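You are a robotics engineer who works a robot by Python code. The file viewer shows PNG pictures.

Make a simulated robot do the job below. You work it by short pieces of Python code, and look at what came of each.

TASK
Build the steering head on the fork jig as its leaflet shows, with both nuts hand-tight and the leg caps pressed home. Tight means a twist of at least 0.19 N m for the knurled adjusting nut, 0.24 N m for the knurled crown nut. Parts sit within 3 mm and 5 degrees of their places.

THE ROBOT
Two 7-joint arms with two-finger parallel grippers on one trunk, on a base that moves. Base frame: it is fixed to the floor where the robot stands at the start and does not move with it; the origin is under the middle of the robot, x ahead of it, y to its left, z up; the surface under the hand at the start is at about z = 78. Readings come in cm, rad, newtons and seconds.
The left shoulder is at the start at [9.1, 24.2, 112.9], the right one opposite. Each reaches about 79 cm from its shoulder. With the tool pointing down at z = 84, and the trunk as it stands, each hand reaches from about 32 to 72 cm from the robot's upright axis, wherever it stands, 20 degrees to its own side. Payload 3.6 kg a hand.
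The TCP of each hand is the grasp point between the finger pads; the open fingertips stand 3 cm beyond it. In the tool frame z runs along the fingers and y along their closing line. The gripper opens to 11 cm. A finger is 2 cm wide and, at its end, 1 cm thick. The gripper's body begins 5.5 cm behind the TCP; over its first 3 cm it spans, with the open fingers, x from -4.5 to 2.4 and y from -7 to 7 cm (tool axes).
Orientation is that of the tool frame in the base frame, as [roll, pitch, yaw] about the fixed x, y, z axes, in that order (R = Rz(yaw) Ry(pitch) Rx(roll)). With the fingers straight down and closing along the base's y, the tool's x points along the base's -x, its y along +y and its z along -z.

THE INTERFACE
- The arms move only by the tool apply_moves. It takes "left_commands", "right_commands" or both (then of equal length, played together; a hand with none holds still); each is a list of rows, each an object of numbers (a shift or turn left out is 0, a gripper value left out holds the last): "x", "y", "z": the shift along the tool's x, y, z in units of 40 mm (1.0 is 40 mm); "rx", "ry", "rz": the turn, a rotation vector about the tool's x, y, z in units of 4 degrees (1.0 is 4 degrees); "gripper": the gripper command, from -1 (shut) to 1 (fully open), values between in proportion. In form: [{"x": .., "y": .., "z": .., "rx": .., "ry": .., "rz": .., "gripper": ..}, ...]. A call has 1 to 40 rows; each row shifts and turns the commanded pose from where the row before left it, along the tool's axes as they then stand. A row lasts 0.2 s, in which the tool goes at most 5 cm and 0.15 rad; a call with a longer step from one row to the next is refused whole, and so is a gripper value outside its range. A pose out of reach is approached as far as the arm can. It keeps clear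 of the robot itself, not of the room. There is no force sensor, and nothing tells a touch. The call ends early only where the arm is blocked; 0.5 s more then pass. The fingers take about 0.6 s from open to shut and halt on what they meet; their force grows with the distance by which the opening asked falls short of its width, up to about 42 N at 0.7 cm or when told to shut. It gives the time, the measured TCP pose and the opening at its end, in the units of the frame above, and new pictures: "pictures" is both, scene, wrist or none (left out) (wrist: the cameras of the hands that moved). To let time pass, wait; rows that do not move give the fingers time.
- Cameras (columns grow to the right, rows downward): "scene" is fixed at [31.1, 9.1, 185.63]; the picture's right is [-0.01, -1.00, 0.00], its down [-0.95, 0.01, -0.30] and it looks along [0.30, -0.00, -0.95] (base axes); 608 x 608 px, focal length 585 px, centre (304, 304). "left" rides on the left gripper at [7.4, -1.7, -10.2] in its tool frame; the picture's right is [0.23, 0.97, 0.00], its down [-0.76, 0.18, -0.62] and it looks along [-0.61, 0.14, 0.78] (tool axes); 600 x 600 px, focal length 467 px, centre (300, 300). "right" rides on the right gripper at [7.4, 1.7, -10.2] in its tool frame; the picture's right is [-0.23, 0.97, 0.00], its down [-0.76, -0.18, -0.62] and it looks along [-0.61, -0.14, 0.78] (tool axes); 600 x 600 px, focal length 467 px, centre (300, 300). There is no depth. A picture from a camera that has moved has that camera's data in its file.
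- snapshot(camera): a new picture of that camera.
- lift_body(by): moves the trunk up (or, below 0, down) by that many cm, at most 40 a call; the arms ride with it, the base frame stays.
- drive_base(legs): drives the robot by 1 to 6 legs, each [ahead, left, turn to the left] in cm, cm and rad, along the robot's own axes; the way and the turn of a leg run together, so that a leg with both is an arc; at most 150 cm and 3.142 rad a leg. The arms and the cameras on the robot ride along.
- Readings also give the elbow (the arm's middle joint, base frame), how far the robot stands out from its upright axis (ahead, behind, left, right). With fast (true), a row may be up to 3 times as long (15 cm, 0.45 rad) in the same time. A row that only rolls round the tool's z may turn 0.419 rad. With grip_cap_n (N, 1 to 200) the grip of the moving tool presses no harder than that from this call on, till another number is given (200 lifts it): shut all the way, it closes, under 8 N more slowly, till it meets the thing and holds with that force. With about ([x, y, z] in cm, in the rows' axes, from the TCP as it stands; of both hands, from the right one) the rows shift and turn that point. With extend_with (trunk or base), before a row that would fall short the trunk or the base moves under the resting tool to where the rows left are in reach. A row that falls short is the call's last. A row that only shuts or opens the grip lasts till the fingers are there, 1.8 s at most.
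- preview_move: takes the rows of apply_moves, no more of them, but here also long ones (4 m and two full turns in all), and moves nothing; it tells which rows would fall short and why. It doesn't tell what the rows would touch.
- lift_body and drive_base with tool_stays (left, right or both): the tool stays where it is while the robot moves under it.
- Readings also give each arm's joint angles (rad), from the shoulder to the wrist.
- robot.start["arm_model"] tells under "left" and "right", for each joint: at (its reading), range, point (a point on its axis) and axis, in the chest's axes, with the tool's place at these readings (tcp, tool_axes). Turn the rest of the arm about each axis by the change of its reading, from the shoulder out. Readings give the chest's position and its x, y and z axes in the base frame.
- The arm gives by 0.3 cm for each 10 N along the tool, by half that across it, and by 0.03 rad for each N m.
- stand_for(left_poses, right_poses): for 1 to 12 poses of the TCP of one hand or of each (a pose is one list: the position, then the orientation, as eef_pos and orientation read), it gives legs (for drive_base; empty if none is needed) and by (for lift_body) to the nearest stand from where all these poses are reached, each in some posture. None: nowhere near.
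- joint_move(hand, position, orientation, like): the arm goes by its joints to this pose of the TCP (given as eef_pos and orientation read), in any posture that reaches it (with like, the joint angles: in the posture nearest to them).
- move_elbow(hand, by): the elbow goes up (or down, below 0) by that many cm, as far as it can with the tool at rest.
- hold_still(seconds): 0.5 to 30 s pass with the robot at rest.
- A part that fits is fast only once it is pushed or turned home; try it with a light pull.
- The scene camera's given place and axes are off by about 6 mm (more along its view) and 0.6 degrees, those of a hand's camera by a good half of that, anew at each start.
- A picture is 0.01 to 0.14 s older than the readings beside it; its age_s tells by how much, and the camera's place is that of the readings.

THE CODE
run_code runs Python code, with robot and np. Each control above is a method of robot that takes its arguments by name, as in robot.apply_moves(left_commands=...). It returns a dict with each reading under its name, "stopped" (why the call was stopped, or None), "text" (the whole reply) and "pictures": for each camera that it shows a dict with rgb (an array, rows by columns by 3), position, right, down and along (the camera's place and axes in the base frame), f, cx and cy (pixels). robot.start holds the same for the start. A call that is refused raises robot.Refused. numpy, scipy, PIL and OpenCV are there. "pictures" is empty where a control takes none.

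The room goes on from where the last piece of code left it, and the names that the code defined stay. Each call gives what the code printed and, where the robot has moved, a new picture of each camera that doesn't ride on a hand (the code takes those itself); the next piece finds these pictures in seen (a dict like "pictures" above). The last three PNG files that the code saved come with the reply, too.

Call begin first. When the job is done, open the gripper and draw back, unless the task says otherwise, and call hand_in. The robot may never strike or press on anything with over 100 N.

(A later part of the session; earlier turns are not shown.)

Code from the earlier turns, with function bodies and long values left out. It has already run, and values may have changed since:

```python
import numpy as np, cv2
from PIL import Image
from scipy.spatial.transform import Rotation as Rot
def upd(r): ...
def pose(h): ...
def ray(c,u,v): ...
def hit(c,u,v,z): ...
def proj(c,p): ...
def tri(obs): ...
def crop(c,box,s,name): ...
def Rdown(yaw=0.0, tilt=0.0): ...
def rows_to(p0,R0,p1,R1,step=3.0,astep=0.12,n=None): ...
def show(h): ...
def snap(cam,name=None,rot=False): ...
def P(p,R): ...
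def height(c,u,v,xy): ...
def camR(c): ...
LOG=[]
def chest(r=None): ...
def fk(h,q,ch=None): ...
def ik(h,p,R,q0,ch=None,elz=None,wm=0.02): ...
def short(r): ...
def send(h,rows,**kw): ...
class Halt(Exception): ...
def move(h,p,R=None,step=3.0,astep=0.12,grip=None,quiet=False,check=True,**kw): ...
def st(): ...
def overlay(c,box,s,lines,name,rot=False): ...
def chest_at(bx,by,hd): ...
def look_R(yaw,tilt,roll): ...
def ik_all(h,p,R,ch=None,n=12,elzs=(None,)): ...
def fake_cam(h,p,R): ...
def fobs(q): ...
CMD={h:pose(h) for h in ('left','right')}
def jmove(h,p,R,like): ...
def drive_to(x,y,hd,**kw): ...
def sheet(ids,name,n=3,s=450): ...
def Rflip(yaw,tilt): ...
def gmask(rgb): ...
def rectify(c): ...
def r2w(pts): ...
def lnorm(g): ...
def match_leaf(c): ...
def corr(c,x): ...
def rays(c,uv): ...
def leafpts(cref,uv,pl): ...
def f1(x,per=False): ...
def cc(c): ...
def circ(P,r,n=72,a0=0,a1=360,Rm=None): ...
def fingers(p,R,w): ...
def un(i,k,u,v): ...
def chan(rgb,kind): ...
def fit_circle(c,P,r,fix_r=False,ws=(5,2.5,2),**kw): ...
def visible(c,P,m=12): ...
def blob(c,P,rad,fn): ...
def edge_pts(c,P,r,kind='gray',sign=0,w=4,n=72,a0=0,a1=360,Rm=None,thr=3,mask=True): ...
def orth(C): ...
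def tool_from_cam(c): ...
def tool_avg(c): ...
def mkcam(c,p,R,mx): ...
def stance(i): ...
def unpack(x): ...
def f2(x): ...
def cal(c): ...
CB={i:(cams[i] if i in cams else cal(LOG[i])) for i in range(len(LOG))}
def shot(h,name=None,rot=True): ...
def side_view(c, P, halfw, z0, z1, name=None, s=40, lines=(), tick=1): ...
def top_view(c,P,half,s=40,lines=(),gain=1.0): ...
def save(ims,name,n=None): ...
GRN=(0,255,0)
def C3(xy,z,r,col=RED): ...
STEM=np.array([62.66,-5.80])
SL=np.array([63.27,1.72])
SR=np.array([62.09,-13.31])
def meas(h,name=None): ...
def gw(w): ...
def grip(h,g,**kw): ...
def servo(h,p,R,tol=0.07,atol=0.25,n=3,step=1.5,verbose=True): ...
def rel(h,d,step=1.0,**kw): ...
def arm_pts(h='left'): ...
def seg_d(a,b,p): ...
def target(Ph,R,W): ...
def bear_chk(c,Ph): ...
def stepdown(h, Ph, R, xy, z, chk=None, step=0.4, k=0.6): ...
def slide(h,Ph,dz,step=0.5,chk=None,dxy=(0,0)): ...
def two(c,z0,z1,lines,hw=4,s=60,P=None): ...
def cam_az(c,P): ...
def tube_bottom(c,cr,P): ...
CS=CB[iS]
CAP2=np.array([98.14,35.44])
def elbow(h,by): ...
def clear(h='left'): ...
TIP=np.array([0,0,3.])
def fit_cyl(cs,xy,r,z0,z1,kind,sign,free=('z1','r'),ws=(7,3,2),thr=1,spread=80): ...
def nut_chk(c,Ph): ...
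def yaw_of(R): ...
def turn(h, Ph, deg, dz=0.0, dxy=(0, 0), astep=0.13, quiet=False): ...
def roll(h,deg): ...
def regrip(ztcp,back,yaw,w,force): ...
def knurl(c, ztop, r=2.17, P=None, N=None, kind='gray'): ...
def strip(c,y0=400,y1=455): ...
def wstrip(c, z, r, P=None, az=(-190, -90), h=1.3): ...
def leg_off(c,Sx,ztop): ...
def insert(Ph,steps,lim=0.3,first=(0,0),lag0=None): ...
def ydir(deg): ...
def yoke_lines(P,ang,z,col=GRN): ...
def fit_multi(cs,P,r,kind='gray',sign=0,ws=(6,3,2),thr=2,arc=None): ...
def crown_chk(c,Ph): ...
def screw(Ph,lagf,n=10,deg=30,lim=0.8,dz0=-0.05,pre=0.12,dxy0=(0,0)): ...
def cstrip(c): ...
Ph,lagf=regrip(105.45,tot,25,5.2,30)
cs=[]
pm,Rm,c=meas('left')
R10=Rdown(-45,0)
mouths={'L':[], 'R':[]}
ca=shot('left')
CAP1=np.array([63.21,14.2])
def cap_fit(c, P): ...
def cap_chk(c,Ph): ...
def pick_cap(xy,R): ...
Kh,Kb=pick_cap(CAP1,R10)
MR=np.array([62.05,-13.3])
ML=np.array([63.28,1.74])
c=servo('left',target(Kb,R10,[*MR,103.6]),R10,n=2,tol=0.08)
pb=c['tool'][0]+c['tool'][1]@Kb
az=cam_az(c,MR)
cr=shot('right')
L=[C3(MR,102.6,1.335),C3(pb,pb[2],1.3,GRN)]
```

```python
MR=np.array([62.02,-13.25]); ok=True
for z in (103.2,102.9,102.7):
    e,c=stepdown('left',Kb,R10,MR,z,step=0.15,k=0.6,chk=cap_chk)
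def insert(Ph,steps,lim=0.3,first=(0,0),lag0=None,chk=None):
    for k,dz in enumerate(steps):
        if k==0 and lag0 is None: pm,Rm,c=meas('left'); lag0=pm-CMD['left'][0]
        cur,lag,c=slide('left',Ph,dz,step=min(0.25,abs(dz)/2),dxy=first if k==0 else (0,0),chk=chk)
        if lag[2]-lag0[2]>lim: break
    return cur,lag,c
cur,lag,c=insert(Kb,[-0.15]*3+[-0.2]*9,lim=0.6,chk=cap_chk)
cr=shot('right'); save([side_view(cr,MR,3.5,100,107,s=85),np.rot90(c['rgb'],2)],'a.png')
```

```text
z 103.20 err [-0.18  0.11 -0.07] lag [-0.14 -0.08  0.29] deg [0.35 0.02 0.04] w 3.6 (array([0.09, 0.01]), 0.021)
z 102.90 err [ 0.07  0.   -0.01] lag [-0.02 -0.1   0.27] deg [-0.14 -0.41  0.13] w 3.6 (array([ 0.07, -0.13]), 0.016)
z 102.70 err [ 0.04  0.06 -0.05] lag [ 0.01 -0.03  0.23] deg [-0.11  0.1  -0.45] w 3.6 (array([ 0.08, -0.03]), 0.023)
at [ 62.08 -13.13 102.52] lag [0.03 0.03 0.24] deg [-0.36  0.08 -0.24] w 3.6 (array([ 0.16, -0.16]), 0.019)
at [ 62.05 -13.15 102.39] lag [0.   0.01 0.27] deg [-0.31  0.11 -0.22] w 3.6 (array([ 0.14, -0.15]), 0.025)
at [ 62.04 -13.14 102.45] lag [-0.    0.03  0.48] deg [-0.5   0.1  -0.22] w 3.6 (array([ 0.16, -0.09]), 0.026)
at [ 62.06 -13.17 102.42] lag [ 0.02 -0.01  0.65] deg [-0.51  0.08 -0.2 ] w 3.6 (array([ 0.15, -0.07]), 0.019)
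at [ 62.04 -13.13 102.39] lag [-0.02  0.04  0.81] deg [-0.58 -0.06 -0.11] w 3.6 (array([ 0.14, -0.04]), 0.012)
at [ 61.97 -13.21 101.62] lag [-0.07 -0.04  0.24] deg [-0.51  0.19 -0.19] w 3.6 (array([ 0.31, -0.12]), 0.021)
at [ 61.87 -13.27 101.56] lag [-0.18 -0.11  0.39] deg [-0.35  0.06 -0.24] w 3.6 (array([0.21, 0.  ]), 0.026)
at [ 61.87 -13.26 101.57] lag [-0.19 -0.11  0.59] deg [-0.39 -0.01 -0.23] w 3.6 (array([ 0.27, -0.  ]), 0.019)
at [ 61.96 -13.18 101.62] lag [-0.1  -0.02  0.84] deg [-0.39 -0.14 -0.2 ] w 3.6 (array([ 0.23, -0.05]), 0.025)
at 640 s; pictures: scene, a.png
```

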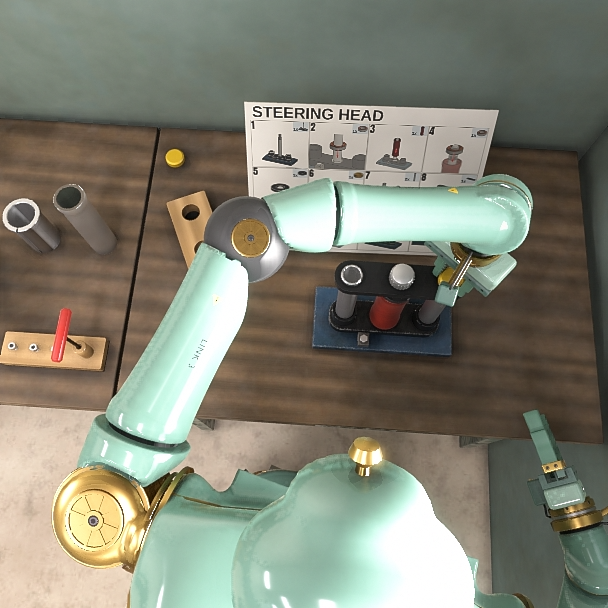

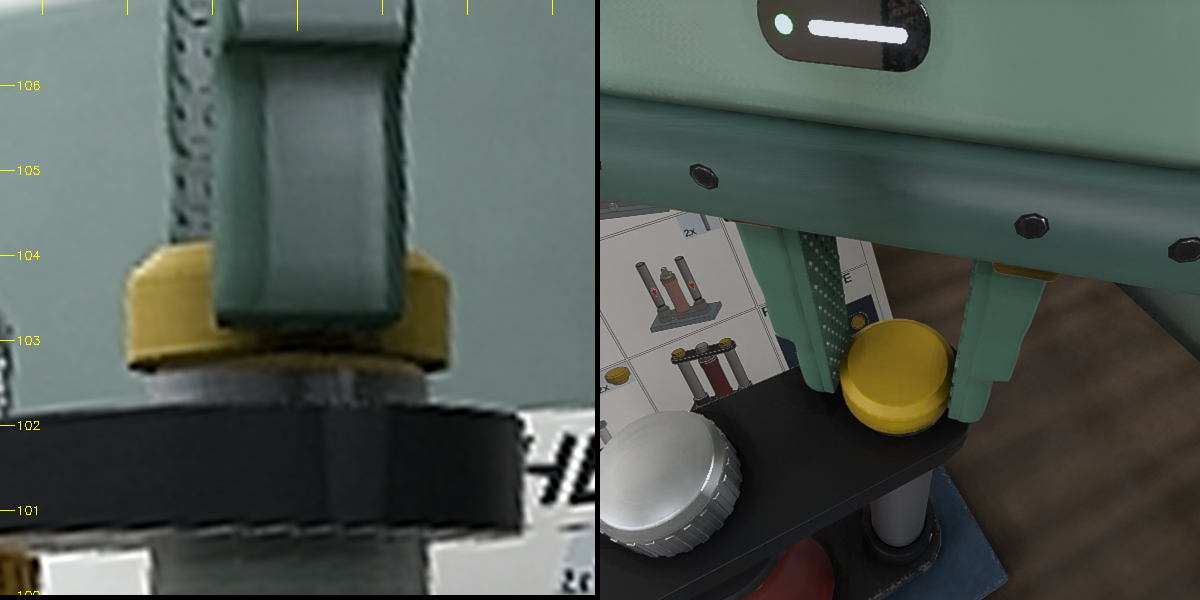

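```python
def finish_cap(M,Kb):
    ims=[]
    cur,lag,c=slide('left',Kb,0.55,step=0.2); cr=shot('right'); ims.append(side_view(cr,M,3,100.5,106,s=70))
    cur,lag,c=slide('left',Kb,0.25,step=0.13); cr=shot('right'); ims.append(side_view(cr,M,3,100.5,106,s=70))
    cur,lag,c=slide('left',Kb,-0.3,step=0.13)
    grip('left',gw(5.2)); rel('left',[0,0,2.6],step=1); grip('left',gw(0.6))
    e,c=stepdown('left',TIP,CMD['left'][1],M,104.5,step=0.4)
    cur,lag,c=insert(TIP,[-0.25]*8,lim=1.0)
    rel('left',[0,0,5],step=1.0); grip('left',gw(5.8))
    cr=shot('right'); ims.append(side_view(cr,M,3,100.5,106,s=70)); save(ims,'a.png')
finish_cap(MR,Kb)
```

```text
at [ 61.97 -13.18 101.63] lag [-0.09 -0.03  0.3 ] deg [-0.35 -0.08 -0.21] w 3.6 
at [ 62.02 -13.19 101.59] lag [-0.04 -0.03  0.02] deg [-0.33 -0.04 -0.1 ] w 3.6 
at [ 62.04 -13.22 101.58] lag [-0.01 -0.06  0.31] deg [-0.32 -0.02 -0.1 ] w 3.6 
width 5.2 None
width 0.64 None
z 104.50 err [-0.02  0.03 -0.12] lag [ 0.06 -0.08  0.24] deg [-0.13  0.17  0.28] w 0.64 
at [ 62.02 -13.28 104.17] lag [ 0.08 -0.14  0.27] deg [-0.35  0.18  0.19] w 0.64 
at [ 61.95 -13.29 103.94] lag [ 0.01 -0.15  0.29] deg [-0.31  0.11  0.1 ] w 0.64 
at [ 62.04 -13.31 103.82] lag [ 0.1  -0.16  0.42] deg [-0.33  0.12  0.19] w 0.64 
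at [ 62.02 -13.28 103.85] lag [ 0.07 -0.13  0.7 ] deg [-0.45 -0.04  0.08] w 0.64 
at [ 62.01 -13.29 103.85] lag [ 0.06 -0.14  0.95] deg [-0.45 -0.08  0.09] w 0.64 
at [ 62.05 -13.29 103.87] lag [ 0.09 -0.14  1.23] deg [-0.48 -0.18  0.09] w 0.64 
at [ 62.06 -13.3  103.82] lag [ 0.1  -0.14  1.43] deg [-0.52 -0.22  0.19] w 0.64 
width 5.78 None
at 651 s; pictures: scene, a.png
```

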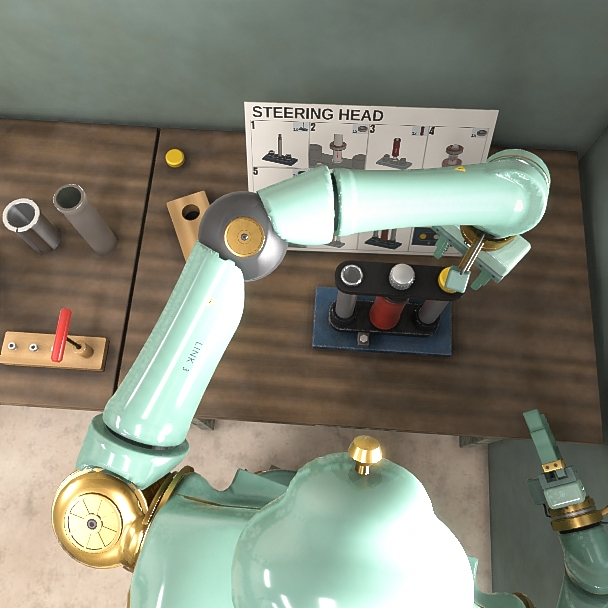

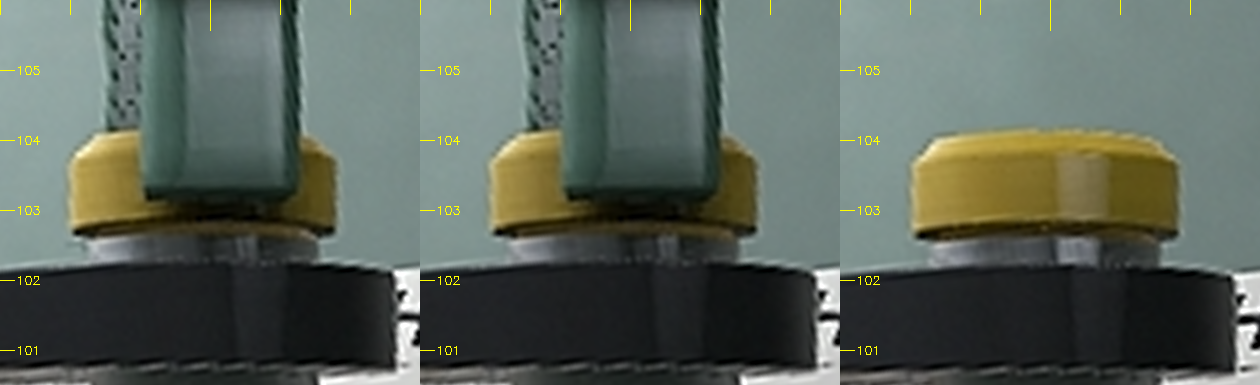

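```python
move('left',[62,-10,114],R10,quiet=True)
move('left',[70,30,117],Rdown(-55,0),quiet=True)
drive_to(15.8,15,-0.7)
drive_to(27,15,-0.7)
OBST={'pipe':[80.7,49.5,96],'leaf':[93.2,18.5,104.6],'hex':[57,53,92],'legL':[*SL,102.6]}
R11=Rdown(-90,0)
move('left',[95,34,110],R11,quiet=True); clear()
move('left',[97,35.4,97],R11,step=2,quiet=True); clear(); ca=shot('left')
print(cap_fit(ca,np.array([*CAP2,80.1])))
elbow('left',4); clear()
Image.fromarray(np.rot90(ca['rgb'],2)).save('l.png')
```

```text
stopped None
left [73.74, 16.0, 117.08] q [2.34, 1.178, -1.88, 1.782, 2.681, -2.26, 0.815] elb [63.51, 42.19, 129.01] w 5.78
right [26.55, -26.57, 96.69] q [-0.539, 0.269, 0.321, 2.363, -1.679, 0.764, -0.29] elb [-12.89, -4.3, 95.72] w 10.98
base [16.06, 14.9, -0.7] out [48.5, 30.3, 58.9, 41.2] chest [19.46, 11.68, 121.03]
stopped None
left [85.02, 16.07, 116.94] q [2.339, 1.178, -1.878, 1.782, 2.681, -2.258, 0.815] elb [75.03, 42.48, 128.42] w 5.78
right [37.68, -26.35, 96.94] q [-0.539, 0.269, 0.321, 2.363, -1.679, 0.764, -0.29] elb [-2.26, -4.51, 95.59] w 10.98
base [26.92, 14.78, -0.702] out [48.5, 32.4, 58.9, 41.1] chest [30.53, 11.78, 120.9]
elbow [ 71.46  49.18 122.46] wrist [ 95.17  34.01 129.21] {'pipe': 27.9, 'leaf': 29.2, 'hex': 32.4, 'legL': 36.2}
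elbow [ 71.85  48.82 120.61] wrist [ 97.    35.24 116.02] {'pipe': 23.4, 'leaf': 20.6, 'hex': 31.3, 'legL': 36.2}
(array([98.59, 35.67,  1.89, 80.1 ]), 0.016073277034889477, 75)
elbow [71.81, 48.61, 122.61] None [2.15, 1.454, -2.271, 1.372, 2.145, -1.597, -0.508]
elbow [ 71.94  48.69 122.53] wrist [ 96.9   35.43 116.26] {'pipe': 24.7, 'leaf': 20.9, 'hex': 32.8, 'legL': 37.0}
at 665 s; pictures: scene, l.png
```

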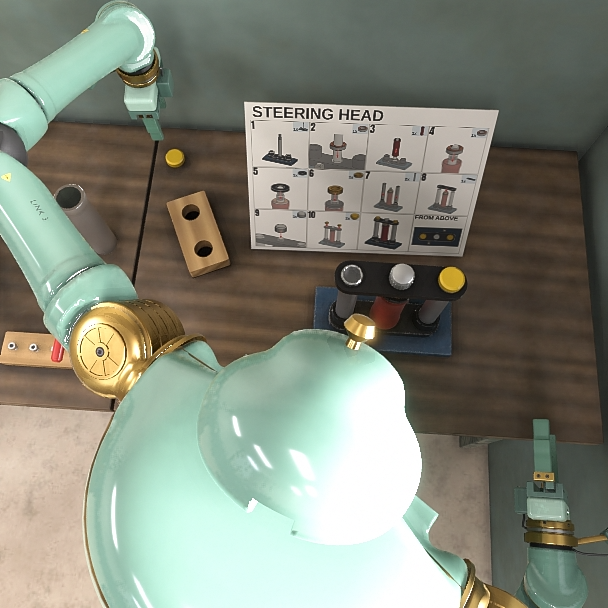

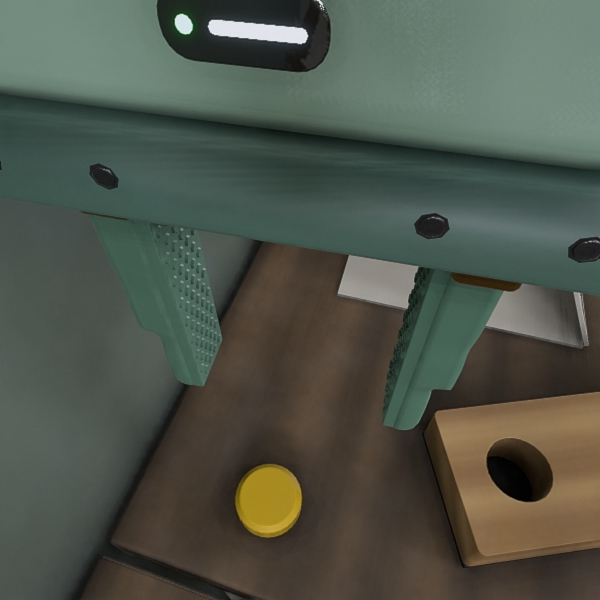

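```python
print('wall',hit(ca,600-160,600-435,78),hit(ca,600-215,600-330,78))
CAP2=np.array([98.55,35.65])
move('left',[CAP2[0]-0.4,CAP2[1],90],R11,step=1.2,quiet=True); clear()
move('left',[CAP2[0]-0.2,CAP2[1],85],R11,step=1.0,quiet=True); clear(); c=shot('left')
f=cap_fit(c,np.array([*CAP2,80.1])); print(f); CAP2=f[0][:2].copy()
Kh,Kb=pick_cap(CAP2,R11); clear()
```

```text
wall [106.98  32.89  78.  ] [106.23  23.95  78.  ]
elbow [ 73.69  46.42 120.38] wrist [ 98.13  35.76 109.08] {'pipe': 21.2, 'leaf': 18.5, 'hex': 32.0, 'legL': 36.0}
elbow [ 74.82  44.55 118.62] wrist [ 98.26  35.68 104.13] {'pipe': 19.0, 'leaf': 17.9, 'hex': 31.5, 'legL': 35.6}
(array([98.5 , 35.69,  1.9 , 80.1 ]), 0.005481021852355772, 75)
z 83.60 err [-0.16 -0.07  0.  ] lag [-0.15 -0.05  0.17] deg [ 0.13  0.09 -0.06] w 5.78 
z 82.70 err [ 0.11 -0.04 -0.02] lag [ 0.01 -0.06  0.15] deg [ 0.16  0.03 -0.09] w 5.78 
z 82.30 err [ 0.02 -0.04  0.04] lag [ 0.   -0.1   0.19] deg [ 0.16  0.03 -0.05] w 5.78 
(array([98.49, 35.65,  1.89, 80.1 ]), 0.009668399087560564, 75)
width 3.6 None
(array([98.61, 35.74,  1.89, 80.1 ]), 0.010136817554211586, 70) [98.66 35.7  82.22] [ 0.05 -0.04  2.12] [ 0.06 -0.03  4.17]
(array([98.43, 35.91, 84.2 ]), (array([ 0.02, -0.01]), 0.01))
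elbow [ 74.41  45.21 118.35] wrist [ 98.47  35.93 105.19] {'pipe': 19.0, 'leaf': 18.2, 'hex': 31.1, 'legL': 35.6}
at 673 s; pictures: scene, l.png
```

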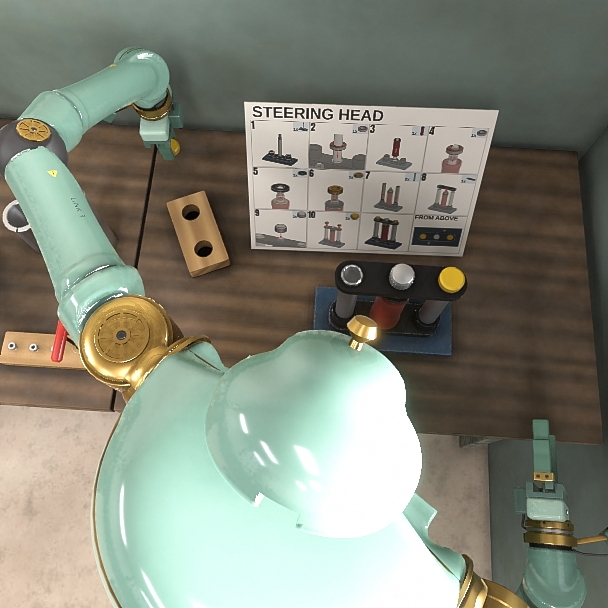

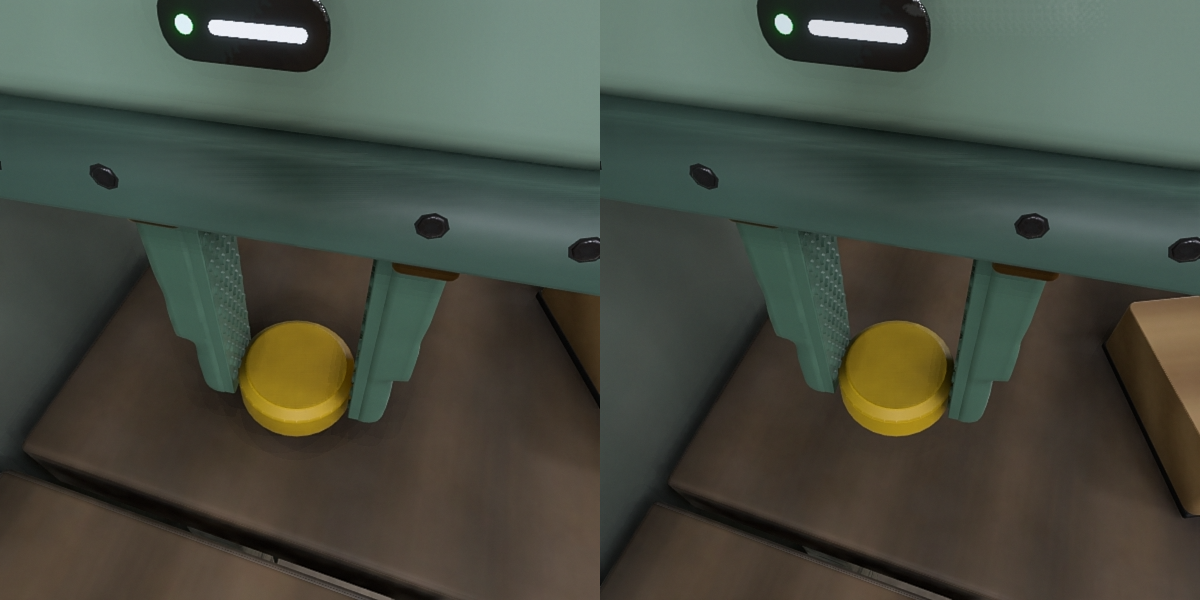

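```python
move('left',[95,34,108],R11,step=2.5,quiet=True)
move('left',[86,18,116],R11,step=2.5,quiet=True)
drive_to(15.8,15,-0.7)
drive_to(15.8,15,-0.35)
drive_to(15.8,9.4,-0.35)
move('left',target(Kb,R10,[*ML,108]),R10,step=2.5,quiet=True)
move('left',target(Kb,R10,[*ML,104.3]),R10,step=1,quiet=True)
c=servo('left',target(Kb,R10,[*ML,103.6]),R10,n=2,tol=0.08); print(cap_chk(c,Kh))
pb=c['tool'][0]+c['tool'][1]@Kb; az=cam_az(c,ML); print(pb,fit_circle(c,[*ML,102.6],1.335,fix_r=True,sign=1,a0=az-70,a1=az+70,ws=(5,3,2)))
cr=shot('right'); L=[C3(ML,102.6,1.335),C3(pb,pb[2],1.3,GRN)]
save([side_view(cr,ML,3.5,100,107.5,s=85,lines=L),top_view(c,[*ML,102.6],3.5,90,L)],'a.png')
```

```text
stopped None
left [74.69, 18.47, 116.03] q [2.318, 1.236, -1.847, 1.785, 2.677, -2.313, 0.536] elb [63.16, 43.94, 127.0] w 3.58
right [26.37, -26.12, 96.98] q [-0.543, 0.276, 0.328, 2.382, -1.688, 0.759, -0.265] elb [-13.3, -4.26, 95.04] w 10.98
base [16.13, 15.52, -0.705] out [48.6, 30.0, 59.4, 41.2] chest [19.32, 11.95, 120.43]
stopped None
left [69.61, 38.13, 115.88] q [2.318, 1.236, -1.847, 1.785, 2.677, -2.313, 0.538] elb [50.24, 58.06, 126.99] w 3.58
right [39.9, -20.36, 96.78] q [-0.543, 0.276, 0.328, 2.382, -1.688, 0.759, -0.265] elb [-5.19, -13.59, 95.36] w 10.98
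base [15.78, 14.73, -0.346] out [48.6, 28.6, 59.4, 41.2] chest [20.07, 12.83, 120.37]
stopped None
left [69.56, 32.65, 115.97] q [2.318, 1.234, -1.847, 1.785, 2.677, -2.313, 0.538] elb [50.47, 52.43, 126.9] w 3.58
right [39.8, -25.89, 96.83] q [-0.543, 0.276, 0.328, 2.382, -1.688, 0.759, -0.265] elb [-5.22, -18.91, 95.12] w 10.98
base [16.02, 9.14, -0.349] out [48.7, 28.8, 59.3, 41.3] chest [20.07, 7.38, 120.46]
servo 2 at [ 63.29   1.76 107.73] err [-0.05  0.03 -0.05] deg [-0.12 -0.18 -0.09]
(array([ 63.24,   1.76, 105.6 ]), (array([ 0.01, -0.01]), 0.01))
[ 63.24   1.76 103.55] (array([ 63.11,   1.85, 102.6 ]), 1.335, 52, 0.33817948017851274)
at 688 s; pictures: scene, a.png
```

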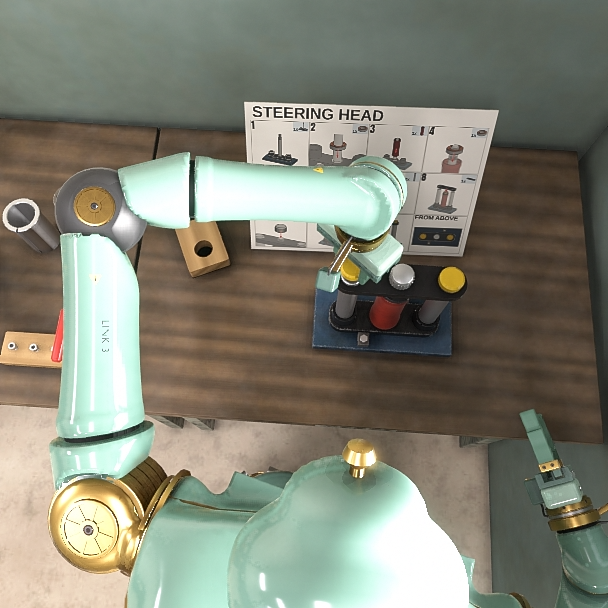

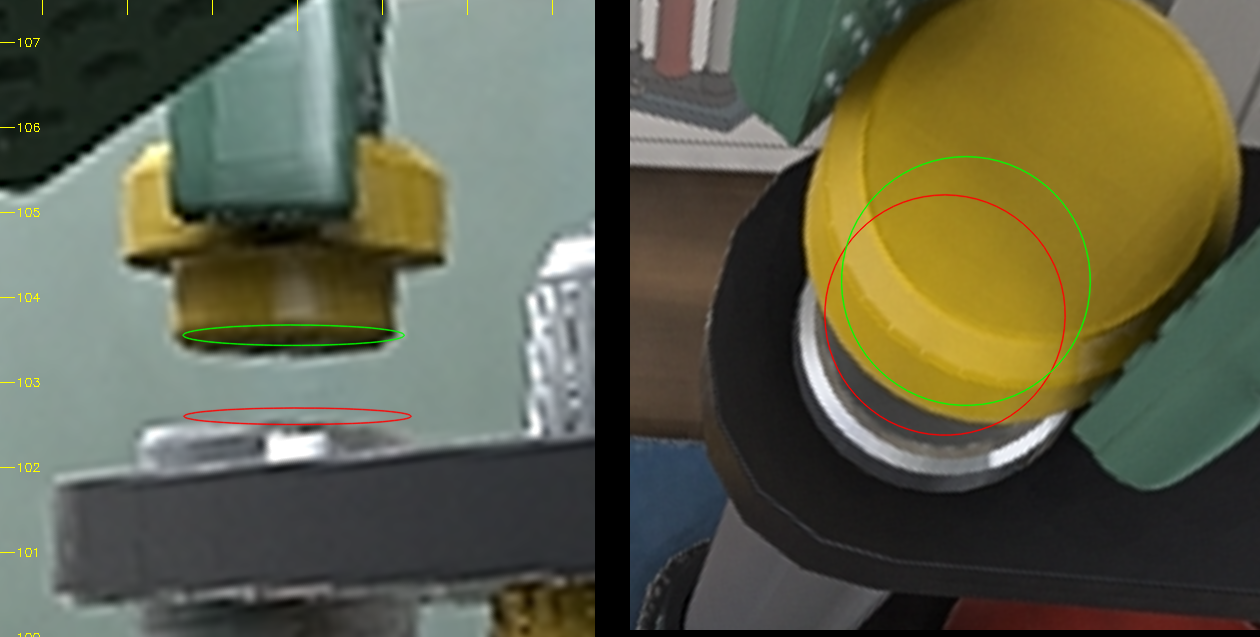

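```python
ML=np.array([63.2,1.78])
for z in (103.2,102.9,102.7):
    e,c=stepdown('left',Kb,R10,ML,z,step=0.15,k=0.6)
cur,lag,c=insert(Kb,[-0.15]*3+[-0.2]*9,lim=0.65)
cr=shot('right'); save([side_view(cr,ML,3.5,100,107,s=85),np.rot90(c['rgb'],2)],'a.png')
```

```text
z 103.20 err [ 0.06 -0.06  0.08] lag [0.02 0.2  0.14] deg [ 0.05 -0.28  0.3 ] w 3.58 
z 102.90 err [-0.   -0.   -0.07] lag [-0.02  0.22  0.07] deg [ 0.03 -0.31  0.3 ] w 3.58 
z 102.70 err [ 0.11  0.06 -0.03] lag [0.13 0.28 0.04] deg [ 0.06  0.35 -0.2 ] w 3.58 
at [ 63.23   1.65 102.56] lag [0.05 0.09 0.07] deg [-0.15  0.37 -0.22] w 3.58 
at [ 63.12   1.57 102.5 ] lag [-0.05  0.01  0.16] deg [-0.19  0.38 -0.18] w 3.58 
at [ 63.19   1.6  102.31] lag [0.01 0.04 0.13] deg [-0.13  0.4  -0.15] w 3.58 
at [ 63.12   1.64 102.03] lag [-0.06  0.07  0.05] deg [-0.11  0.38 -0.14] w 3.6 
at [ 63.15   1.53 101.89] lag [-0.02 -0.03  0.11] deg [-0.18  0.4  -0.2 ] w 3.61 
at [ 63.14   1.58 101.81] lag [-0.04  0.02  0.23] deg [-0.08  0.42 -0.16] w 3.61 
at [ 63.22   1.63 101.61] lag [0.02 0.06 0.22] deg [-0.01  0.08 -0.15] w 3.61 
at [ 63.24   1.64 101.6 ] lag [0.04 0.08 0.42] deg [-0.09  0.06 -0.14] w 3.6 
at [ 63.13   1.61 101.52] lag [-0.08  0.06  0.54] deg [-0.25  0.01 -0.13] w 3.6 
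at [ 63.1    1.68 101.57] lag [-0.12  0.12  0.79] deg [-0.15 -0.2  -0.15] w 3.6
at 696 s; pictures: scene, a.png
```

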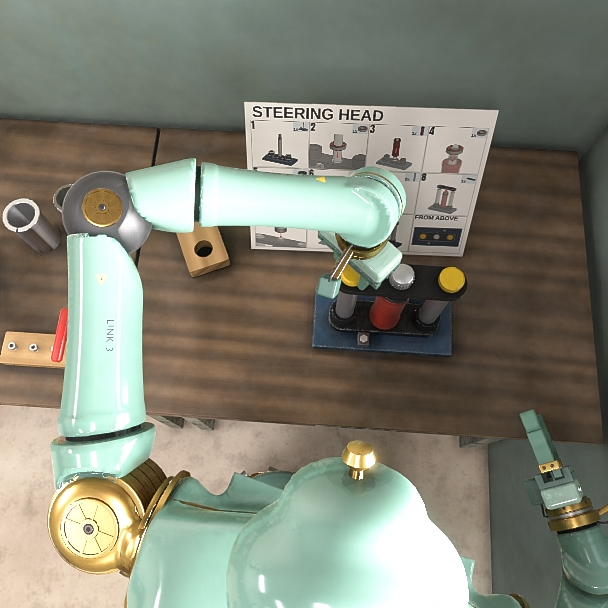

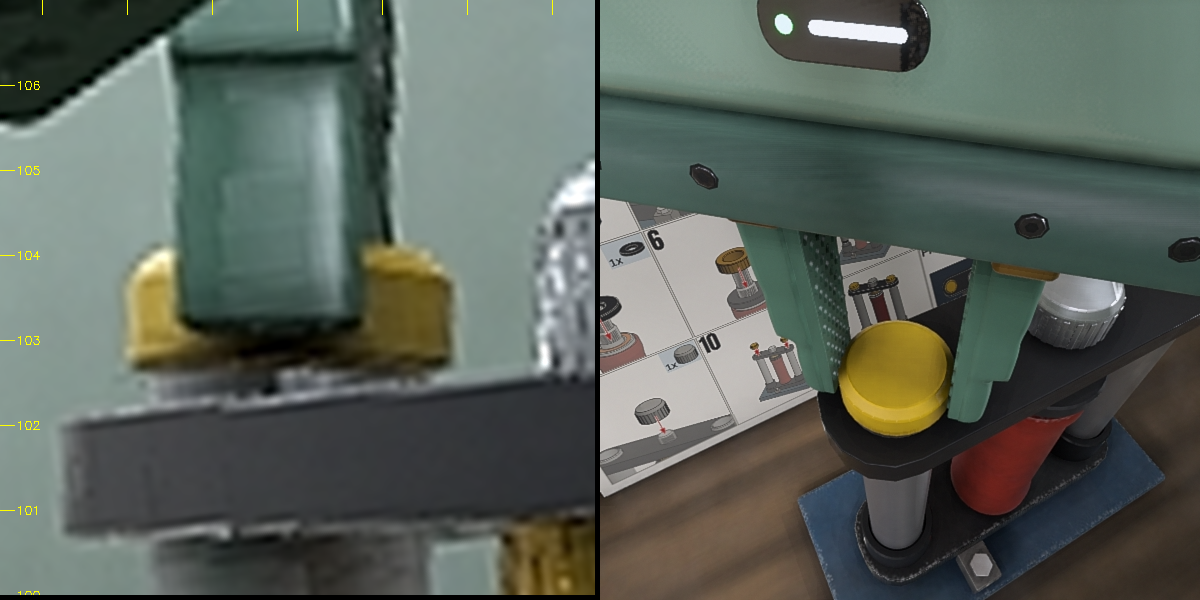

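```python
cur,lag,c=slide('left',Kb,0.2,step=0.2)
finish_cap(np.array([63.18,1.68]),Kb)
grip('left',1)
move('left',[52,0,113],Rdown(-10,15),quiet=True); c=shot('left')
cr=shot('right'); save([side_view(cr,STEM,12,78,107,s=36),np.rot90(c['rgb'],2)],'b.png')
```

```text
at [ 63.12   1.66 101.57] lag [-0.09  0.1   0.58] deg [-0.16 -0.09 -0.15] w 3.6 
at [ 63.22   1.71 101.55] lag [0.03 0.16 0.02] deg [-0.3   0.17 -0.13] w 3.6 
at [ 63.13   1.65 101.72] lag [-0.07  0.1  -0.07] deg [-0.27  0.2  -0.15] w 3.6 
at [ 63.15   1.75 101.59] lag [-0.05  0.2   0.11] deg [-0.28  0.21 -0.16] w 3.6 
width 5.17 None
width 0.58 None
z 104.50 err [-0.03  0.04  0.06] lag [-0.08  0.23  0.1 ] deg [-0.27  0.2  -0.15] w 0.58 
at [ 63.21   1.71 104.29] lag [-0.02  0.23  0.08] deg [-0.47  0.24 -0.18] w 0.58 
at [ 63.2    1.57 103.93] lag [-0.03  0.08 -0.03] deg [-0.41  0.27 -0.2 ] w 0.58 
at [ 63.22   1.46 103.76] lag [-0.01 -0.03  0.05] deg [-0.46  0.28 -0.2 ] w 0.58 
at [ 63.23   1.48 103.75] lag [-0.01  0.    0.29] deg [-0.54  0.21 -0.2 ] w 0.58 
at [ 63.2    1.54 103.78] lag [-0.04  0.05  0.57] deg [-0.52  0.13 -0.22] w 0.58 
at [ 63.24   1.47 103.78] lag [ 0.   -0.03  0.82] deg [-0.36  0.05 -0.11] w 0.58 
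at [ 63.23   1.46 103.77] lag [-0.02 -0.03  1.06] deg [-0.44 -0.04 -0.12] w 0.58 
at [ 63.2    1.43 103.78] lag [-0.06 -0.06  1.32] deg [-0.44 -0.18 -0.14] w 0.58 
width 5.81 None
width 10.97 None
at 712 s; pictures: scene, a.png, b.png
```

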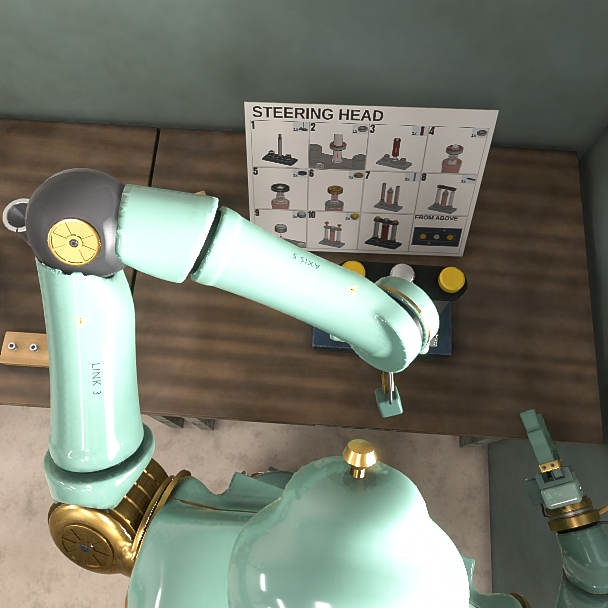

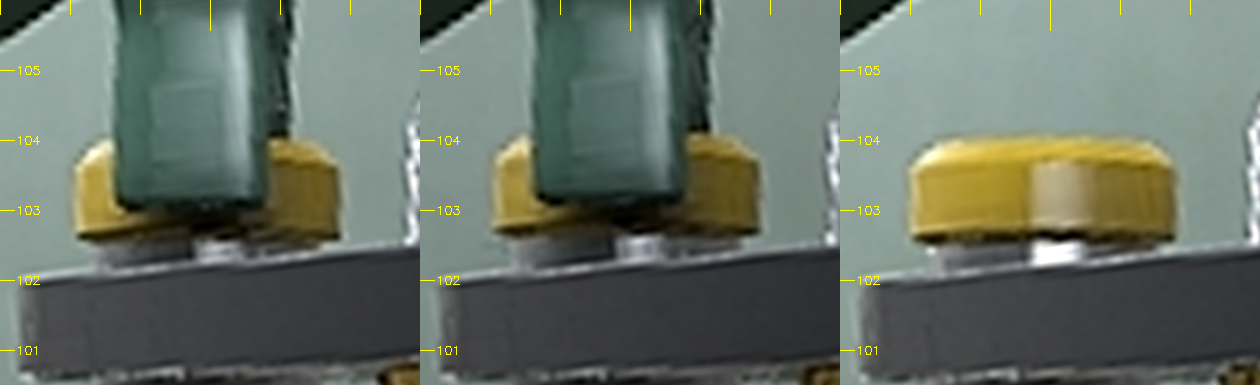

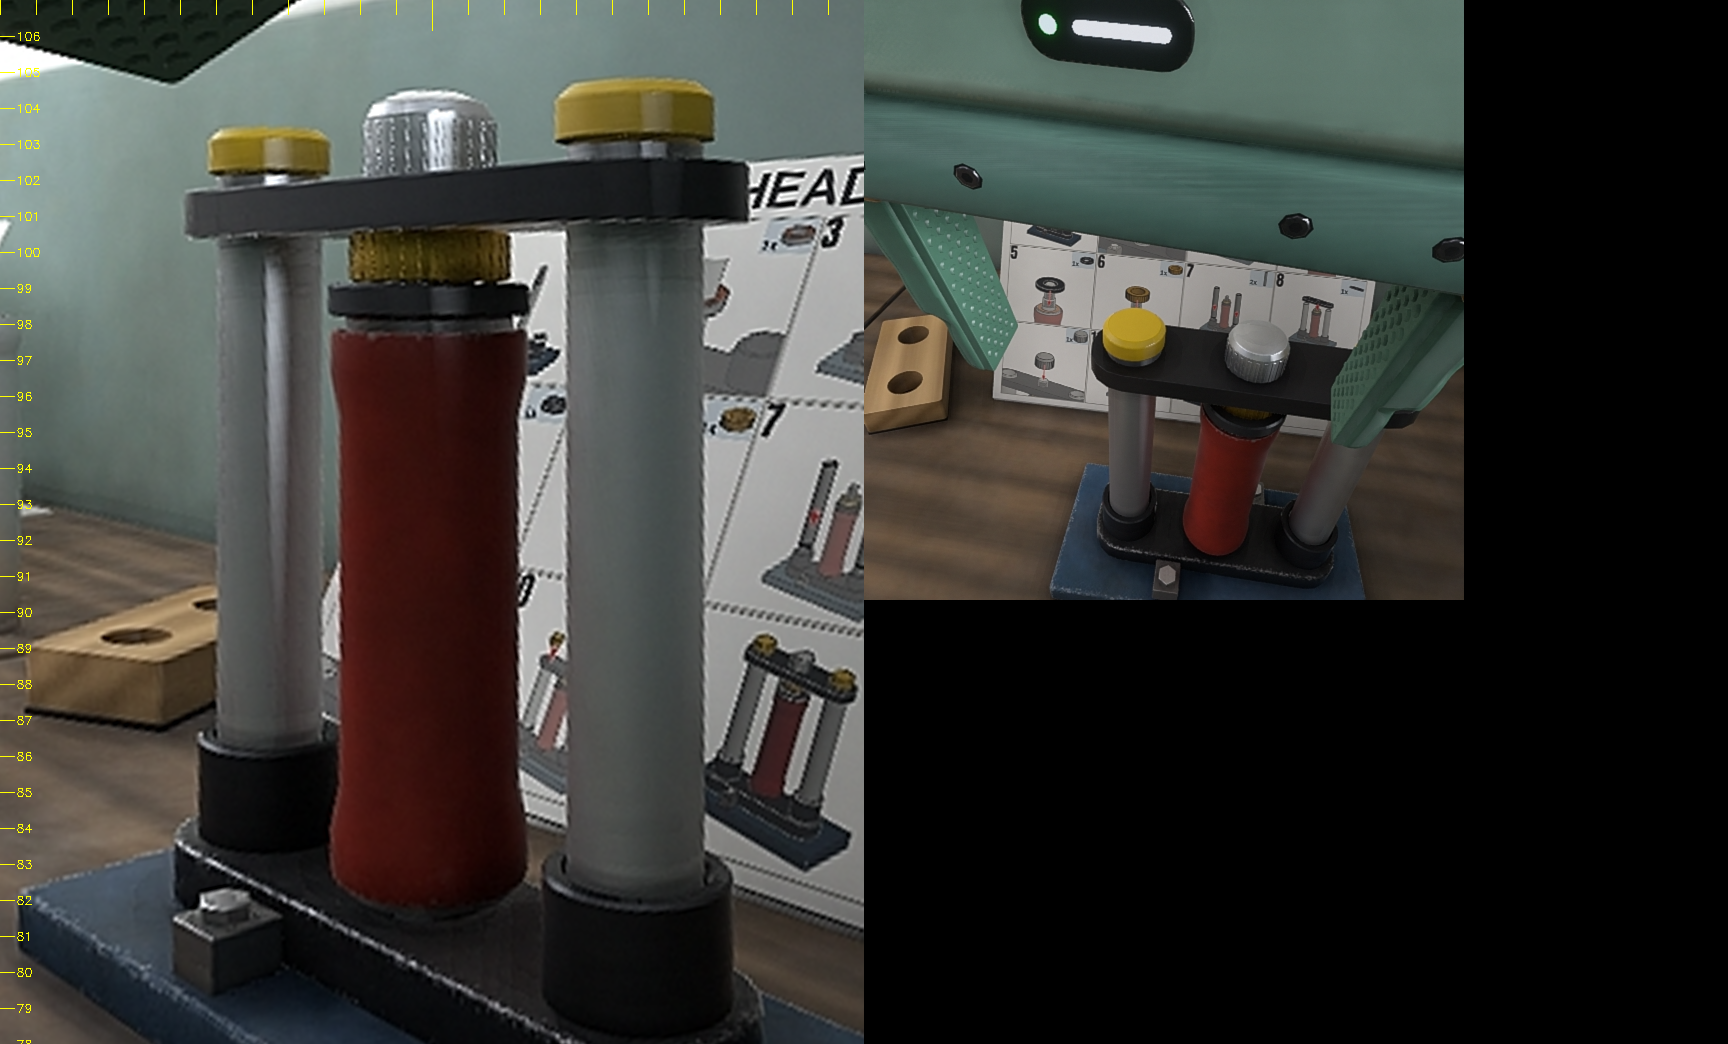

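```python
idr=[i for i in range(len(LOG)) if LOG[i]['hand']=='right'][-5:]
ref=CB[idr[1]]; ims=[]
for i in idr:
    k=dict(ref,rgb=LOG[i]['rgb']); ims.append(side_view(k,[63.2,1.7],2.6,101,104.8,s=80))
save(ims,'a.png',3)
import matplotlib
```

```text
Traceback (most recent call last):
  File "code98", line 7, in <module>
    import matplotlib
ModuleNotFoundError: No module named 'matplotlib'
at 712 s; pictures: a.png
```

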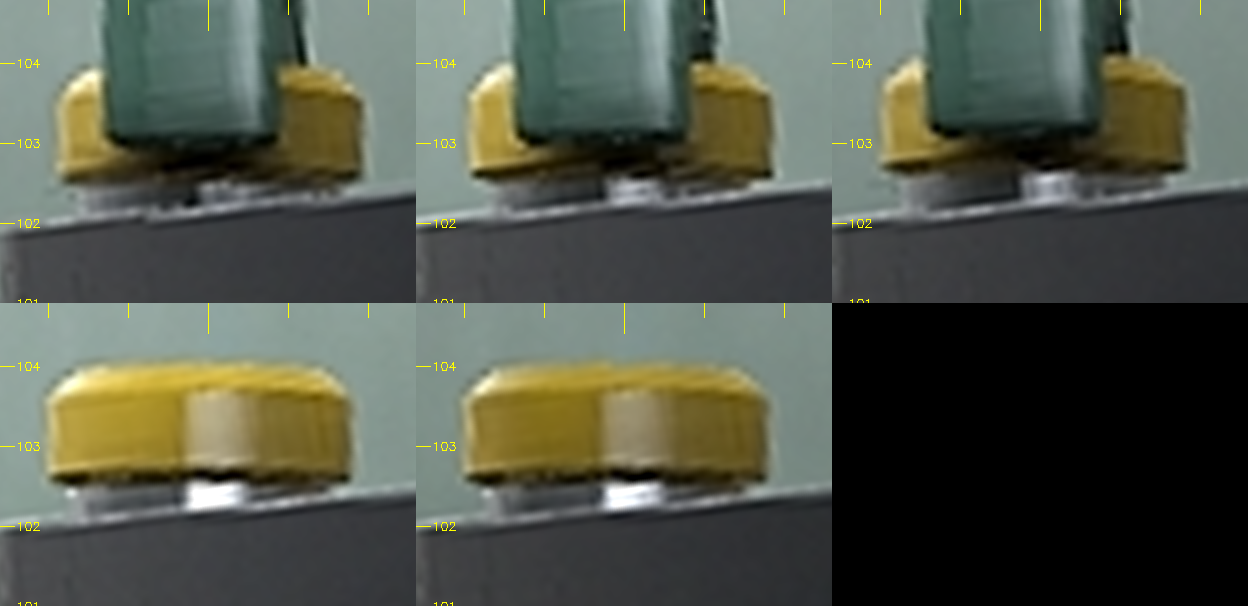

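```python
move('left',[48,24,116],Rdown(-30,5),quiet=True)
drive_to(0,12,-0.35)
cs=snap('scene')
save([np.array(Image.fromarray(k['rgb']).crop((0,90,608,450)).resize((1216,720),Image.BICUBIC)) for k in (CS,cs)],'a.png',1)
```

```text
Traceback (most recent call last):
  File "code99", line 2, in <module>
    move('left',[48,24,116],Rdown(-30,5),quiet=True)
    ~~~~^^^^^^^^^^^^^^^^^^^^^^^^^^^^^^^^^^^^^^^^^^^^
  File "code9", line 42, in move
    if 'every row is in reach' not in t: raise Halt(t)
                                         ^^^^^^^^^^^^^
Halt: left hand would fall short: row 7, 8, 9 (row 7: joint 4 at its end (1 is at the shoulder); short by 1.0 cm and 0.017 rad; the last pose is in reach with the trunk moved by -5.0 cm; with extend_with the robot looks for a place from which the rows are in reach)
at 712 s; pictures: scene
```

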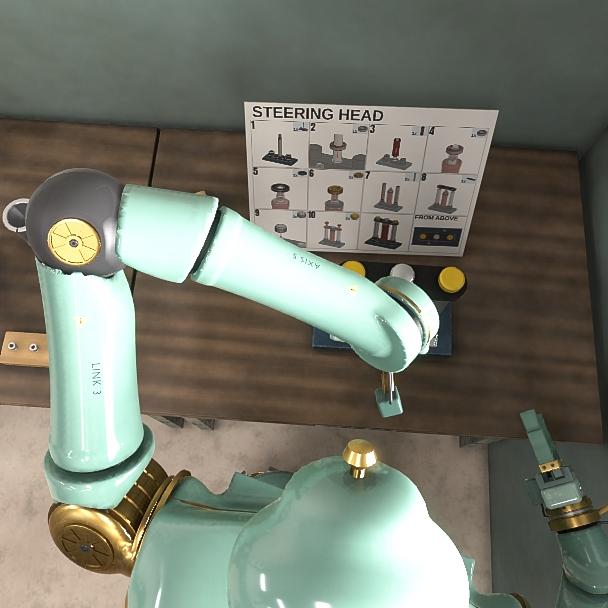

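```python
move('left',[56,12,116],Rdown(-25,10),quiet=True)
drive_to(-2,12,-0.35)
cs=snap('scene')
save([np.array(Image.fromarray(k['rgb']).crop((0,90,608,450)).resize((1216,720),Image.BICUBIC)) for k in (CS,cs)],'a.png',1)
```

```text
stopped None
left [37.42, 15.19, 116.02] q [2.527, 0.777, -1.936, 2.246, 2.492, -1.635, 1.744] elb [34.6, 45.29, 136.97] w 10.97
right [21.31, -22.63, 96.91] q [-0.543, 0.276, 0.328, 2.382, -1.688, 0.759, -0.265] elb [-23.58, -16.01, 95.19] w 10.98
base [-2.88, 12.31, -0.347] out [40.4, 31.2, 51.2, 41.2] chest [1.59, 10.52, 120.48]
at 716 s; pictures: scene, a.png
```

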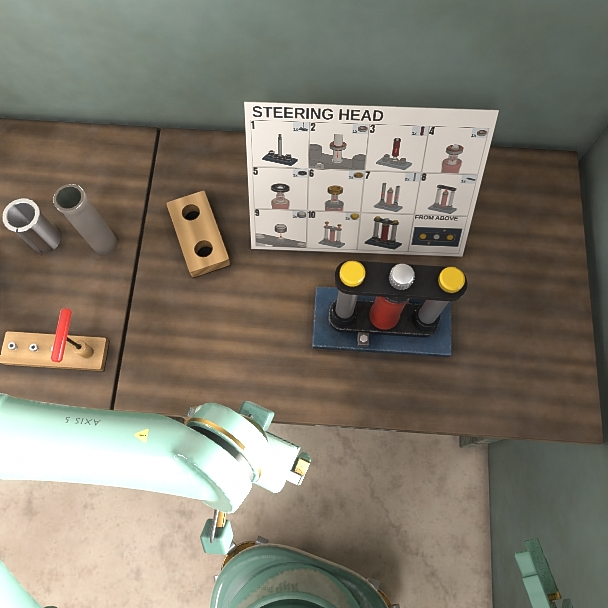

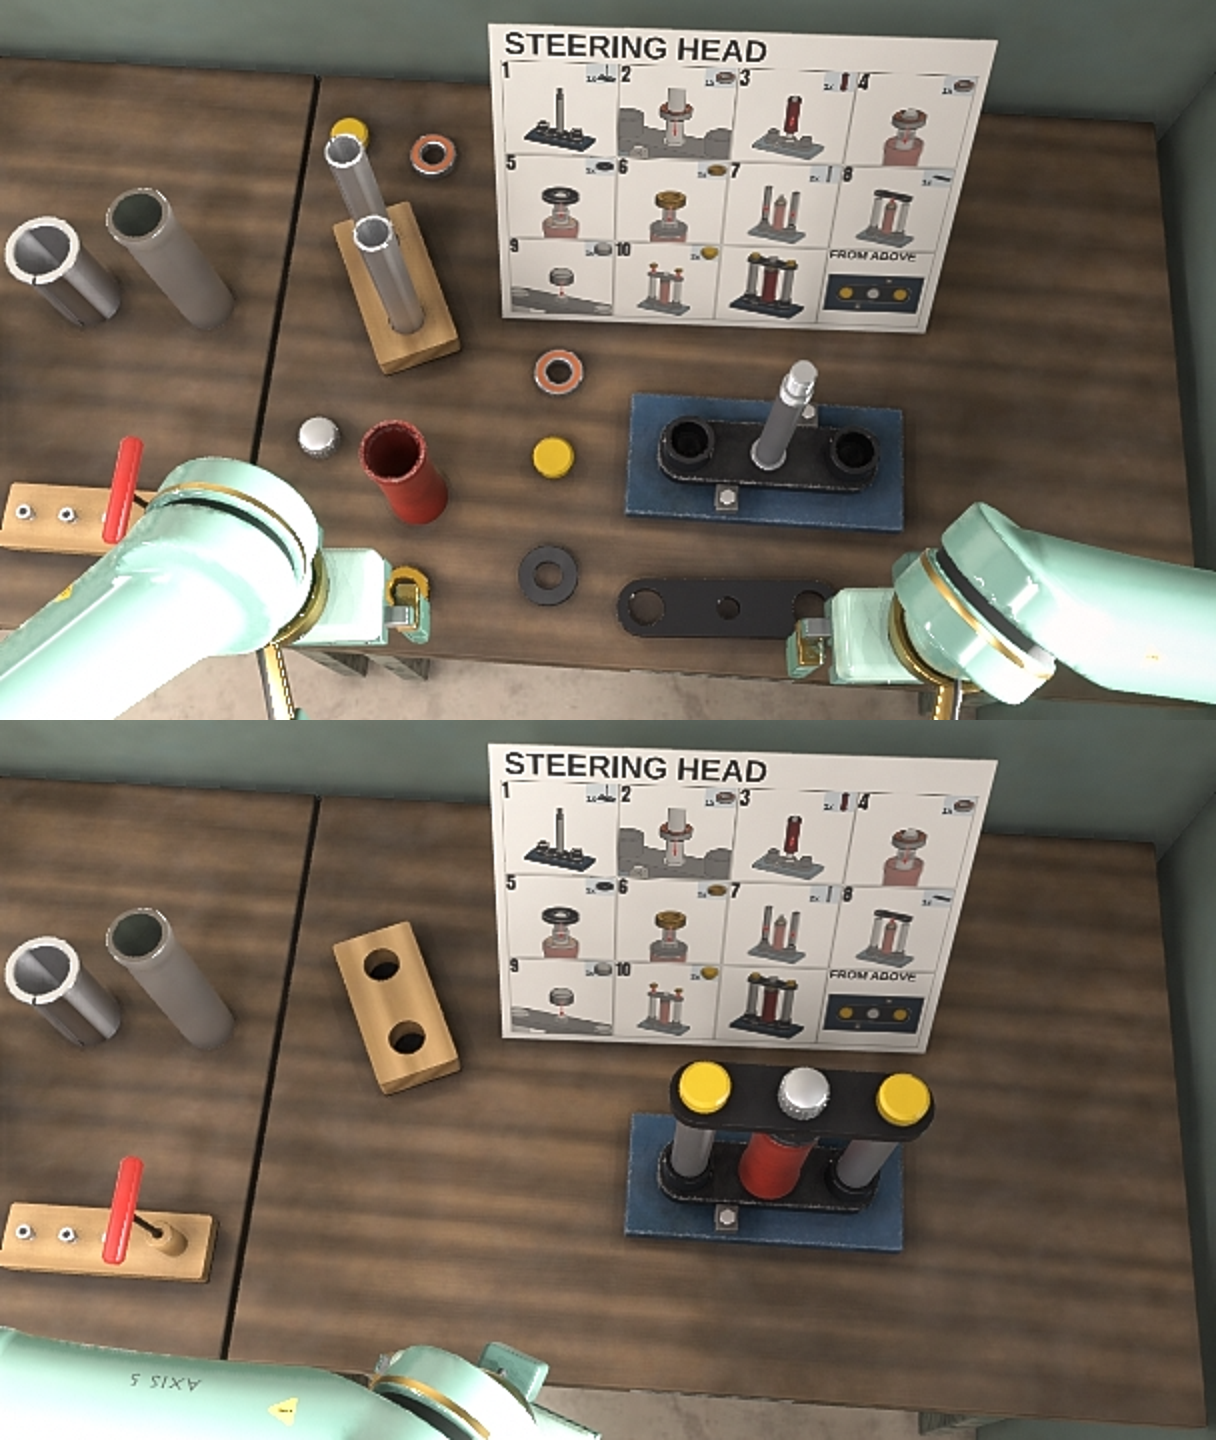

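Request:
hand_in()

```text
Handed in.
```

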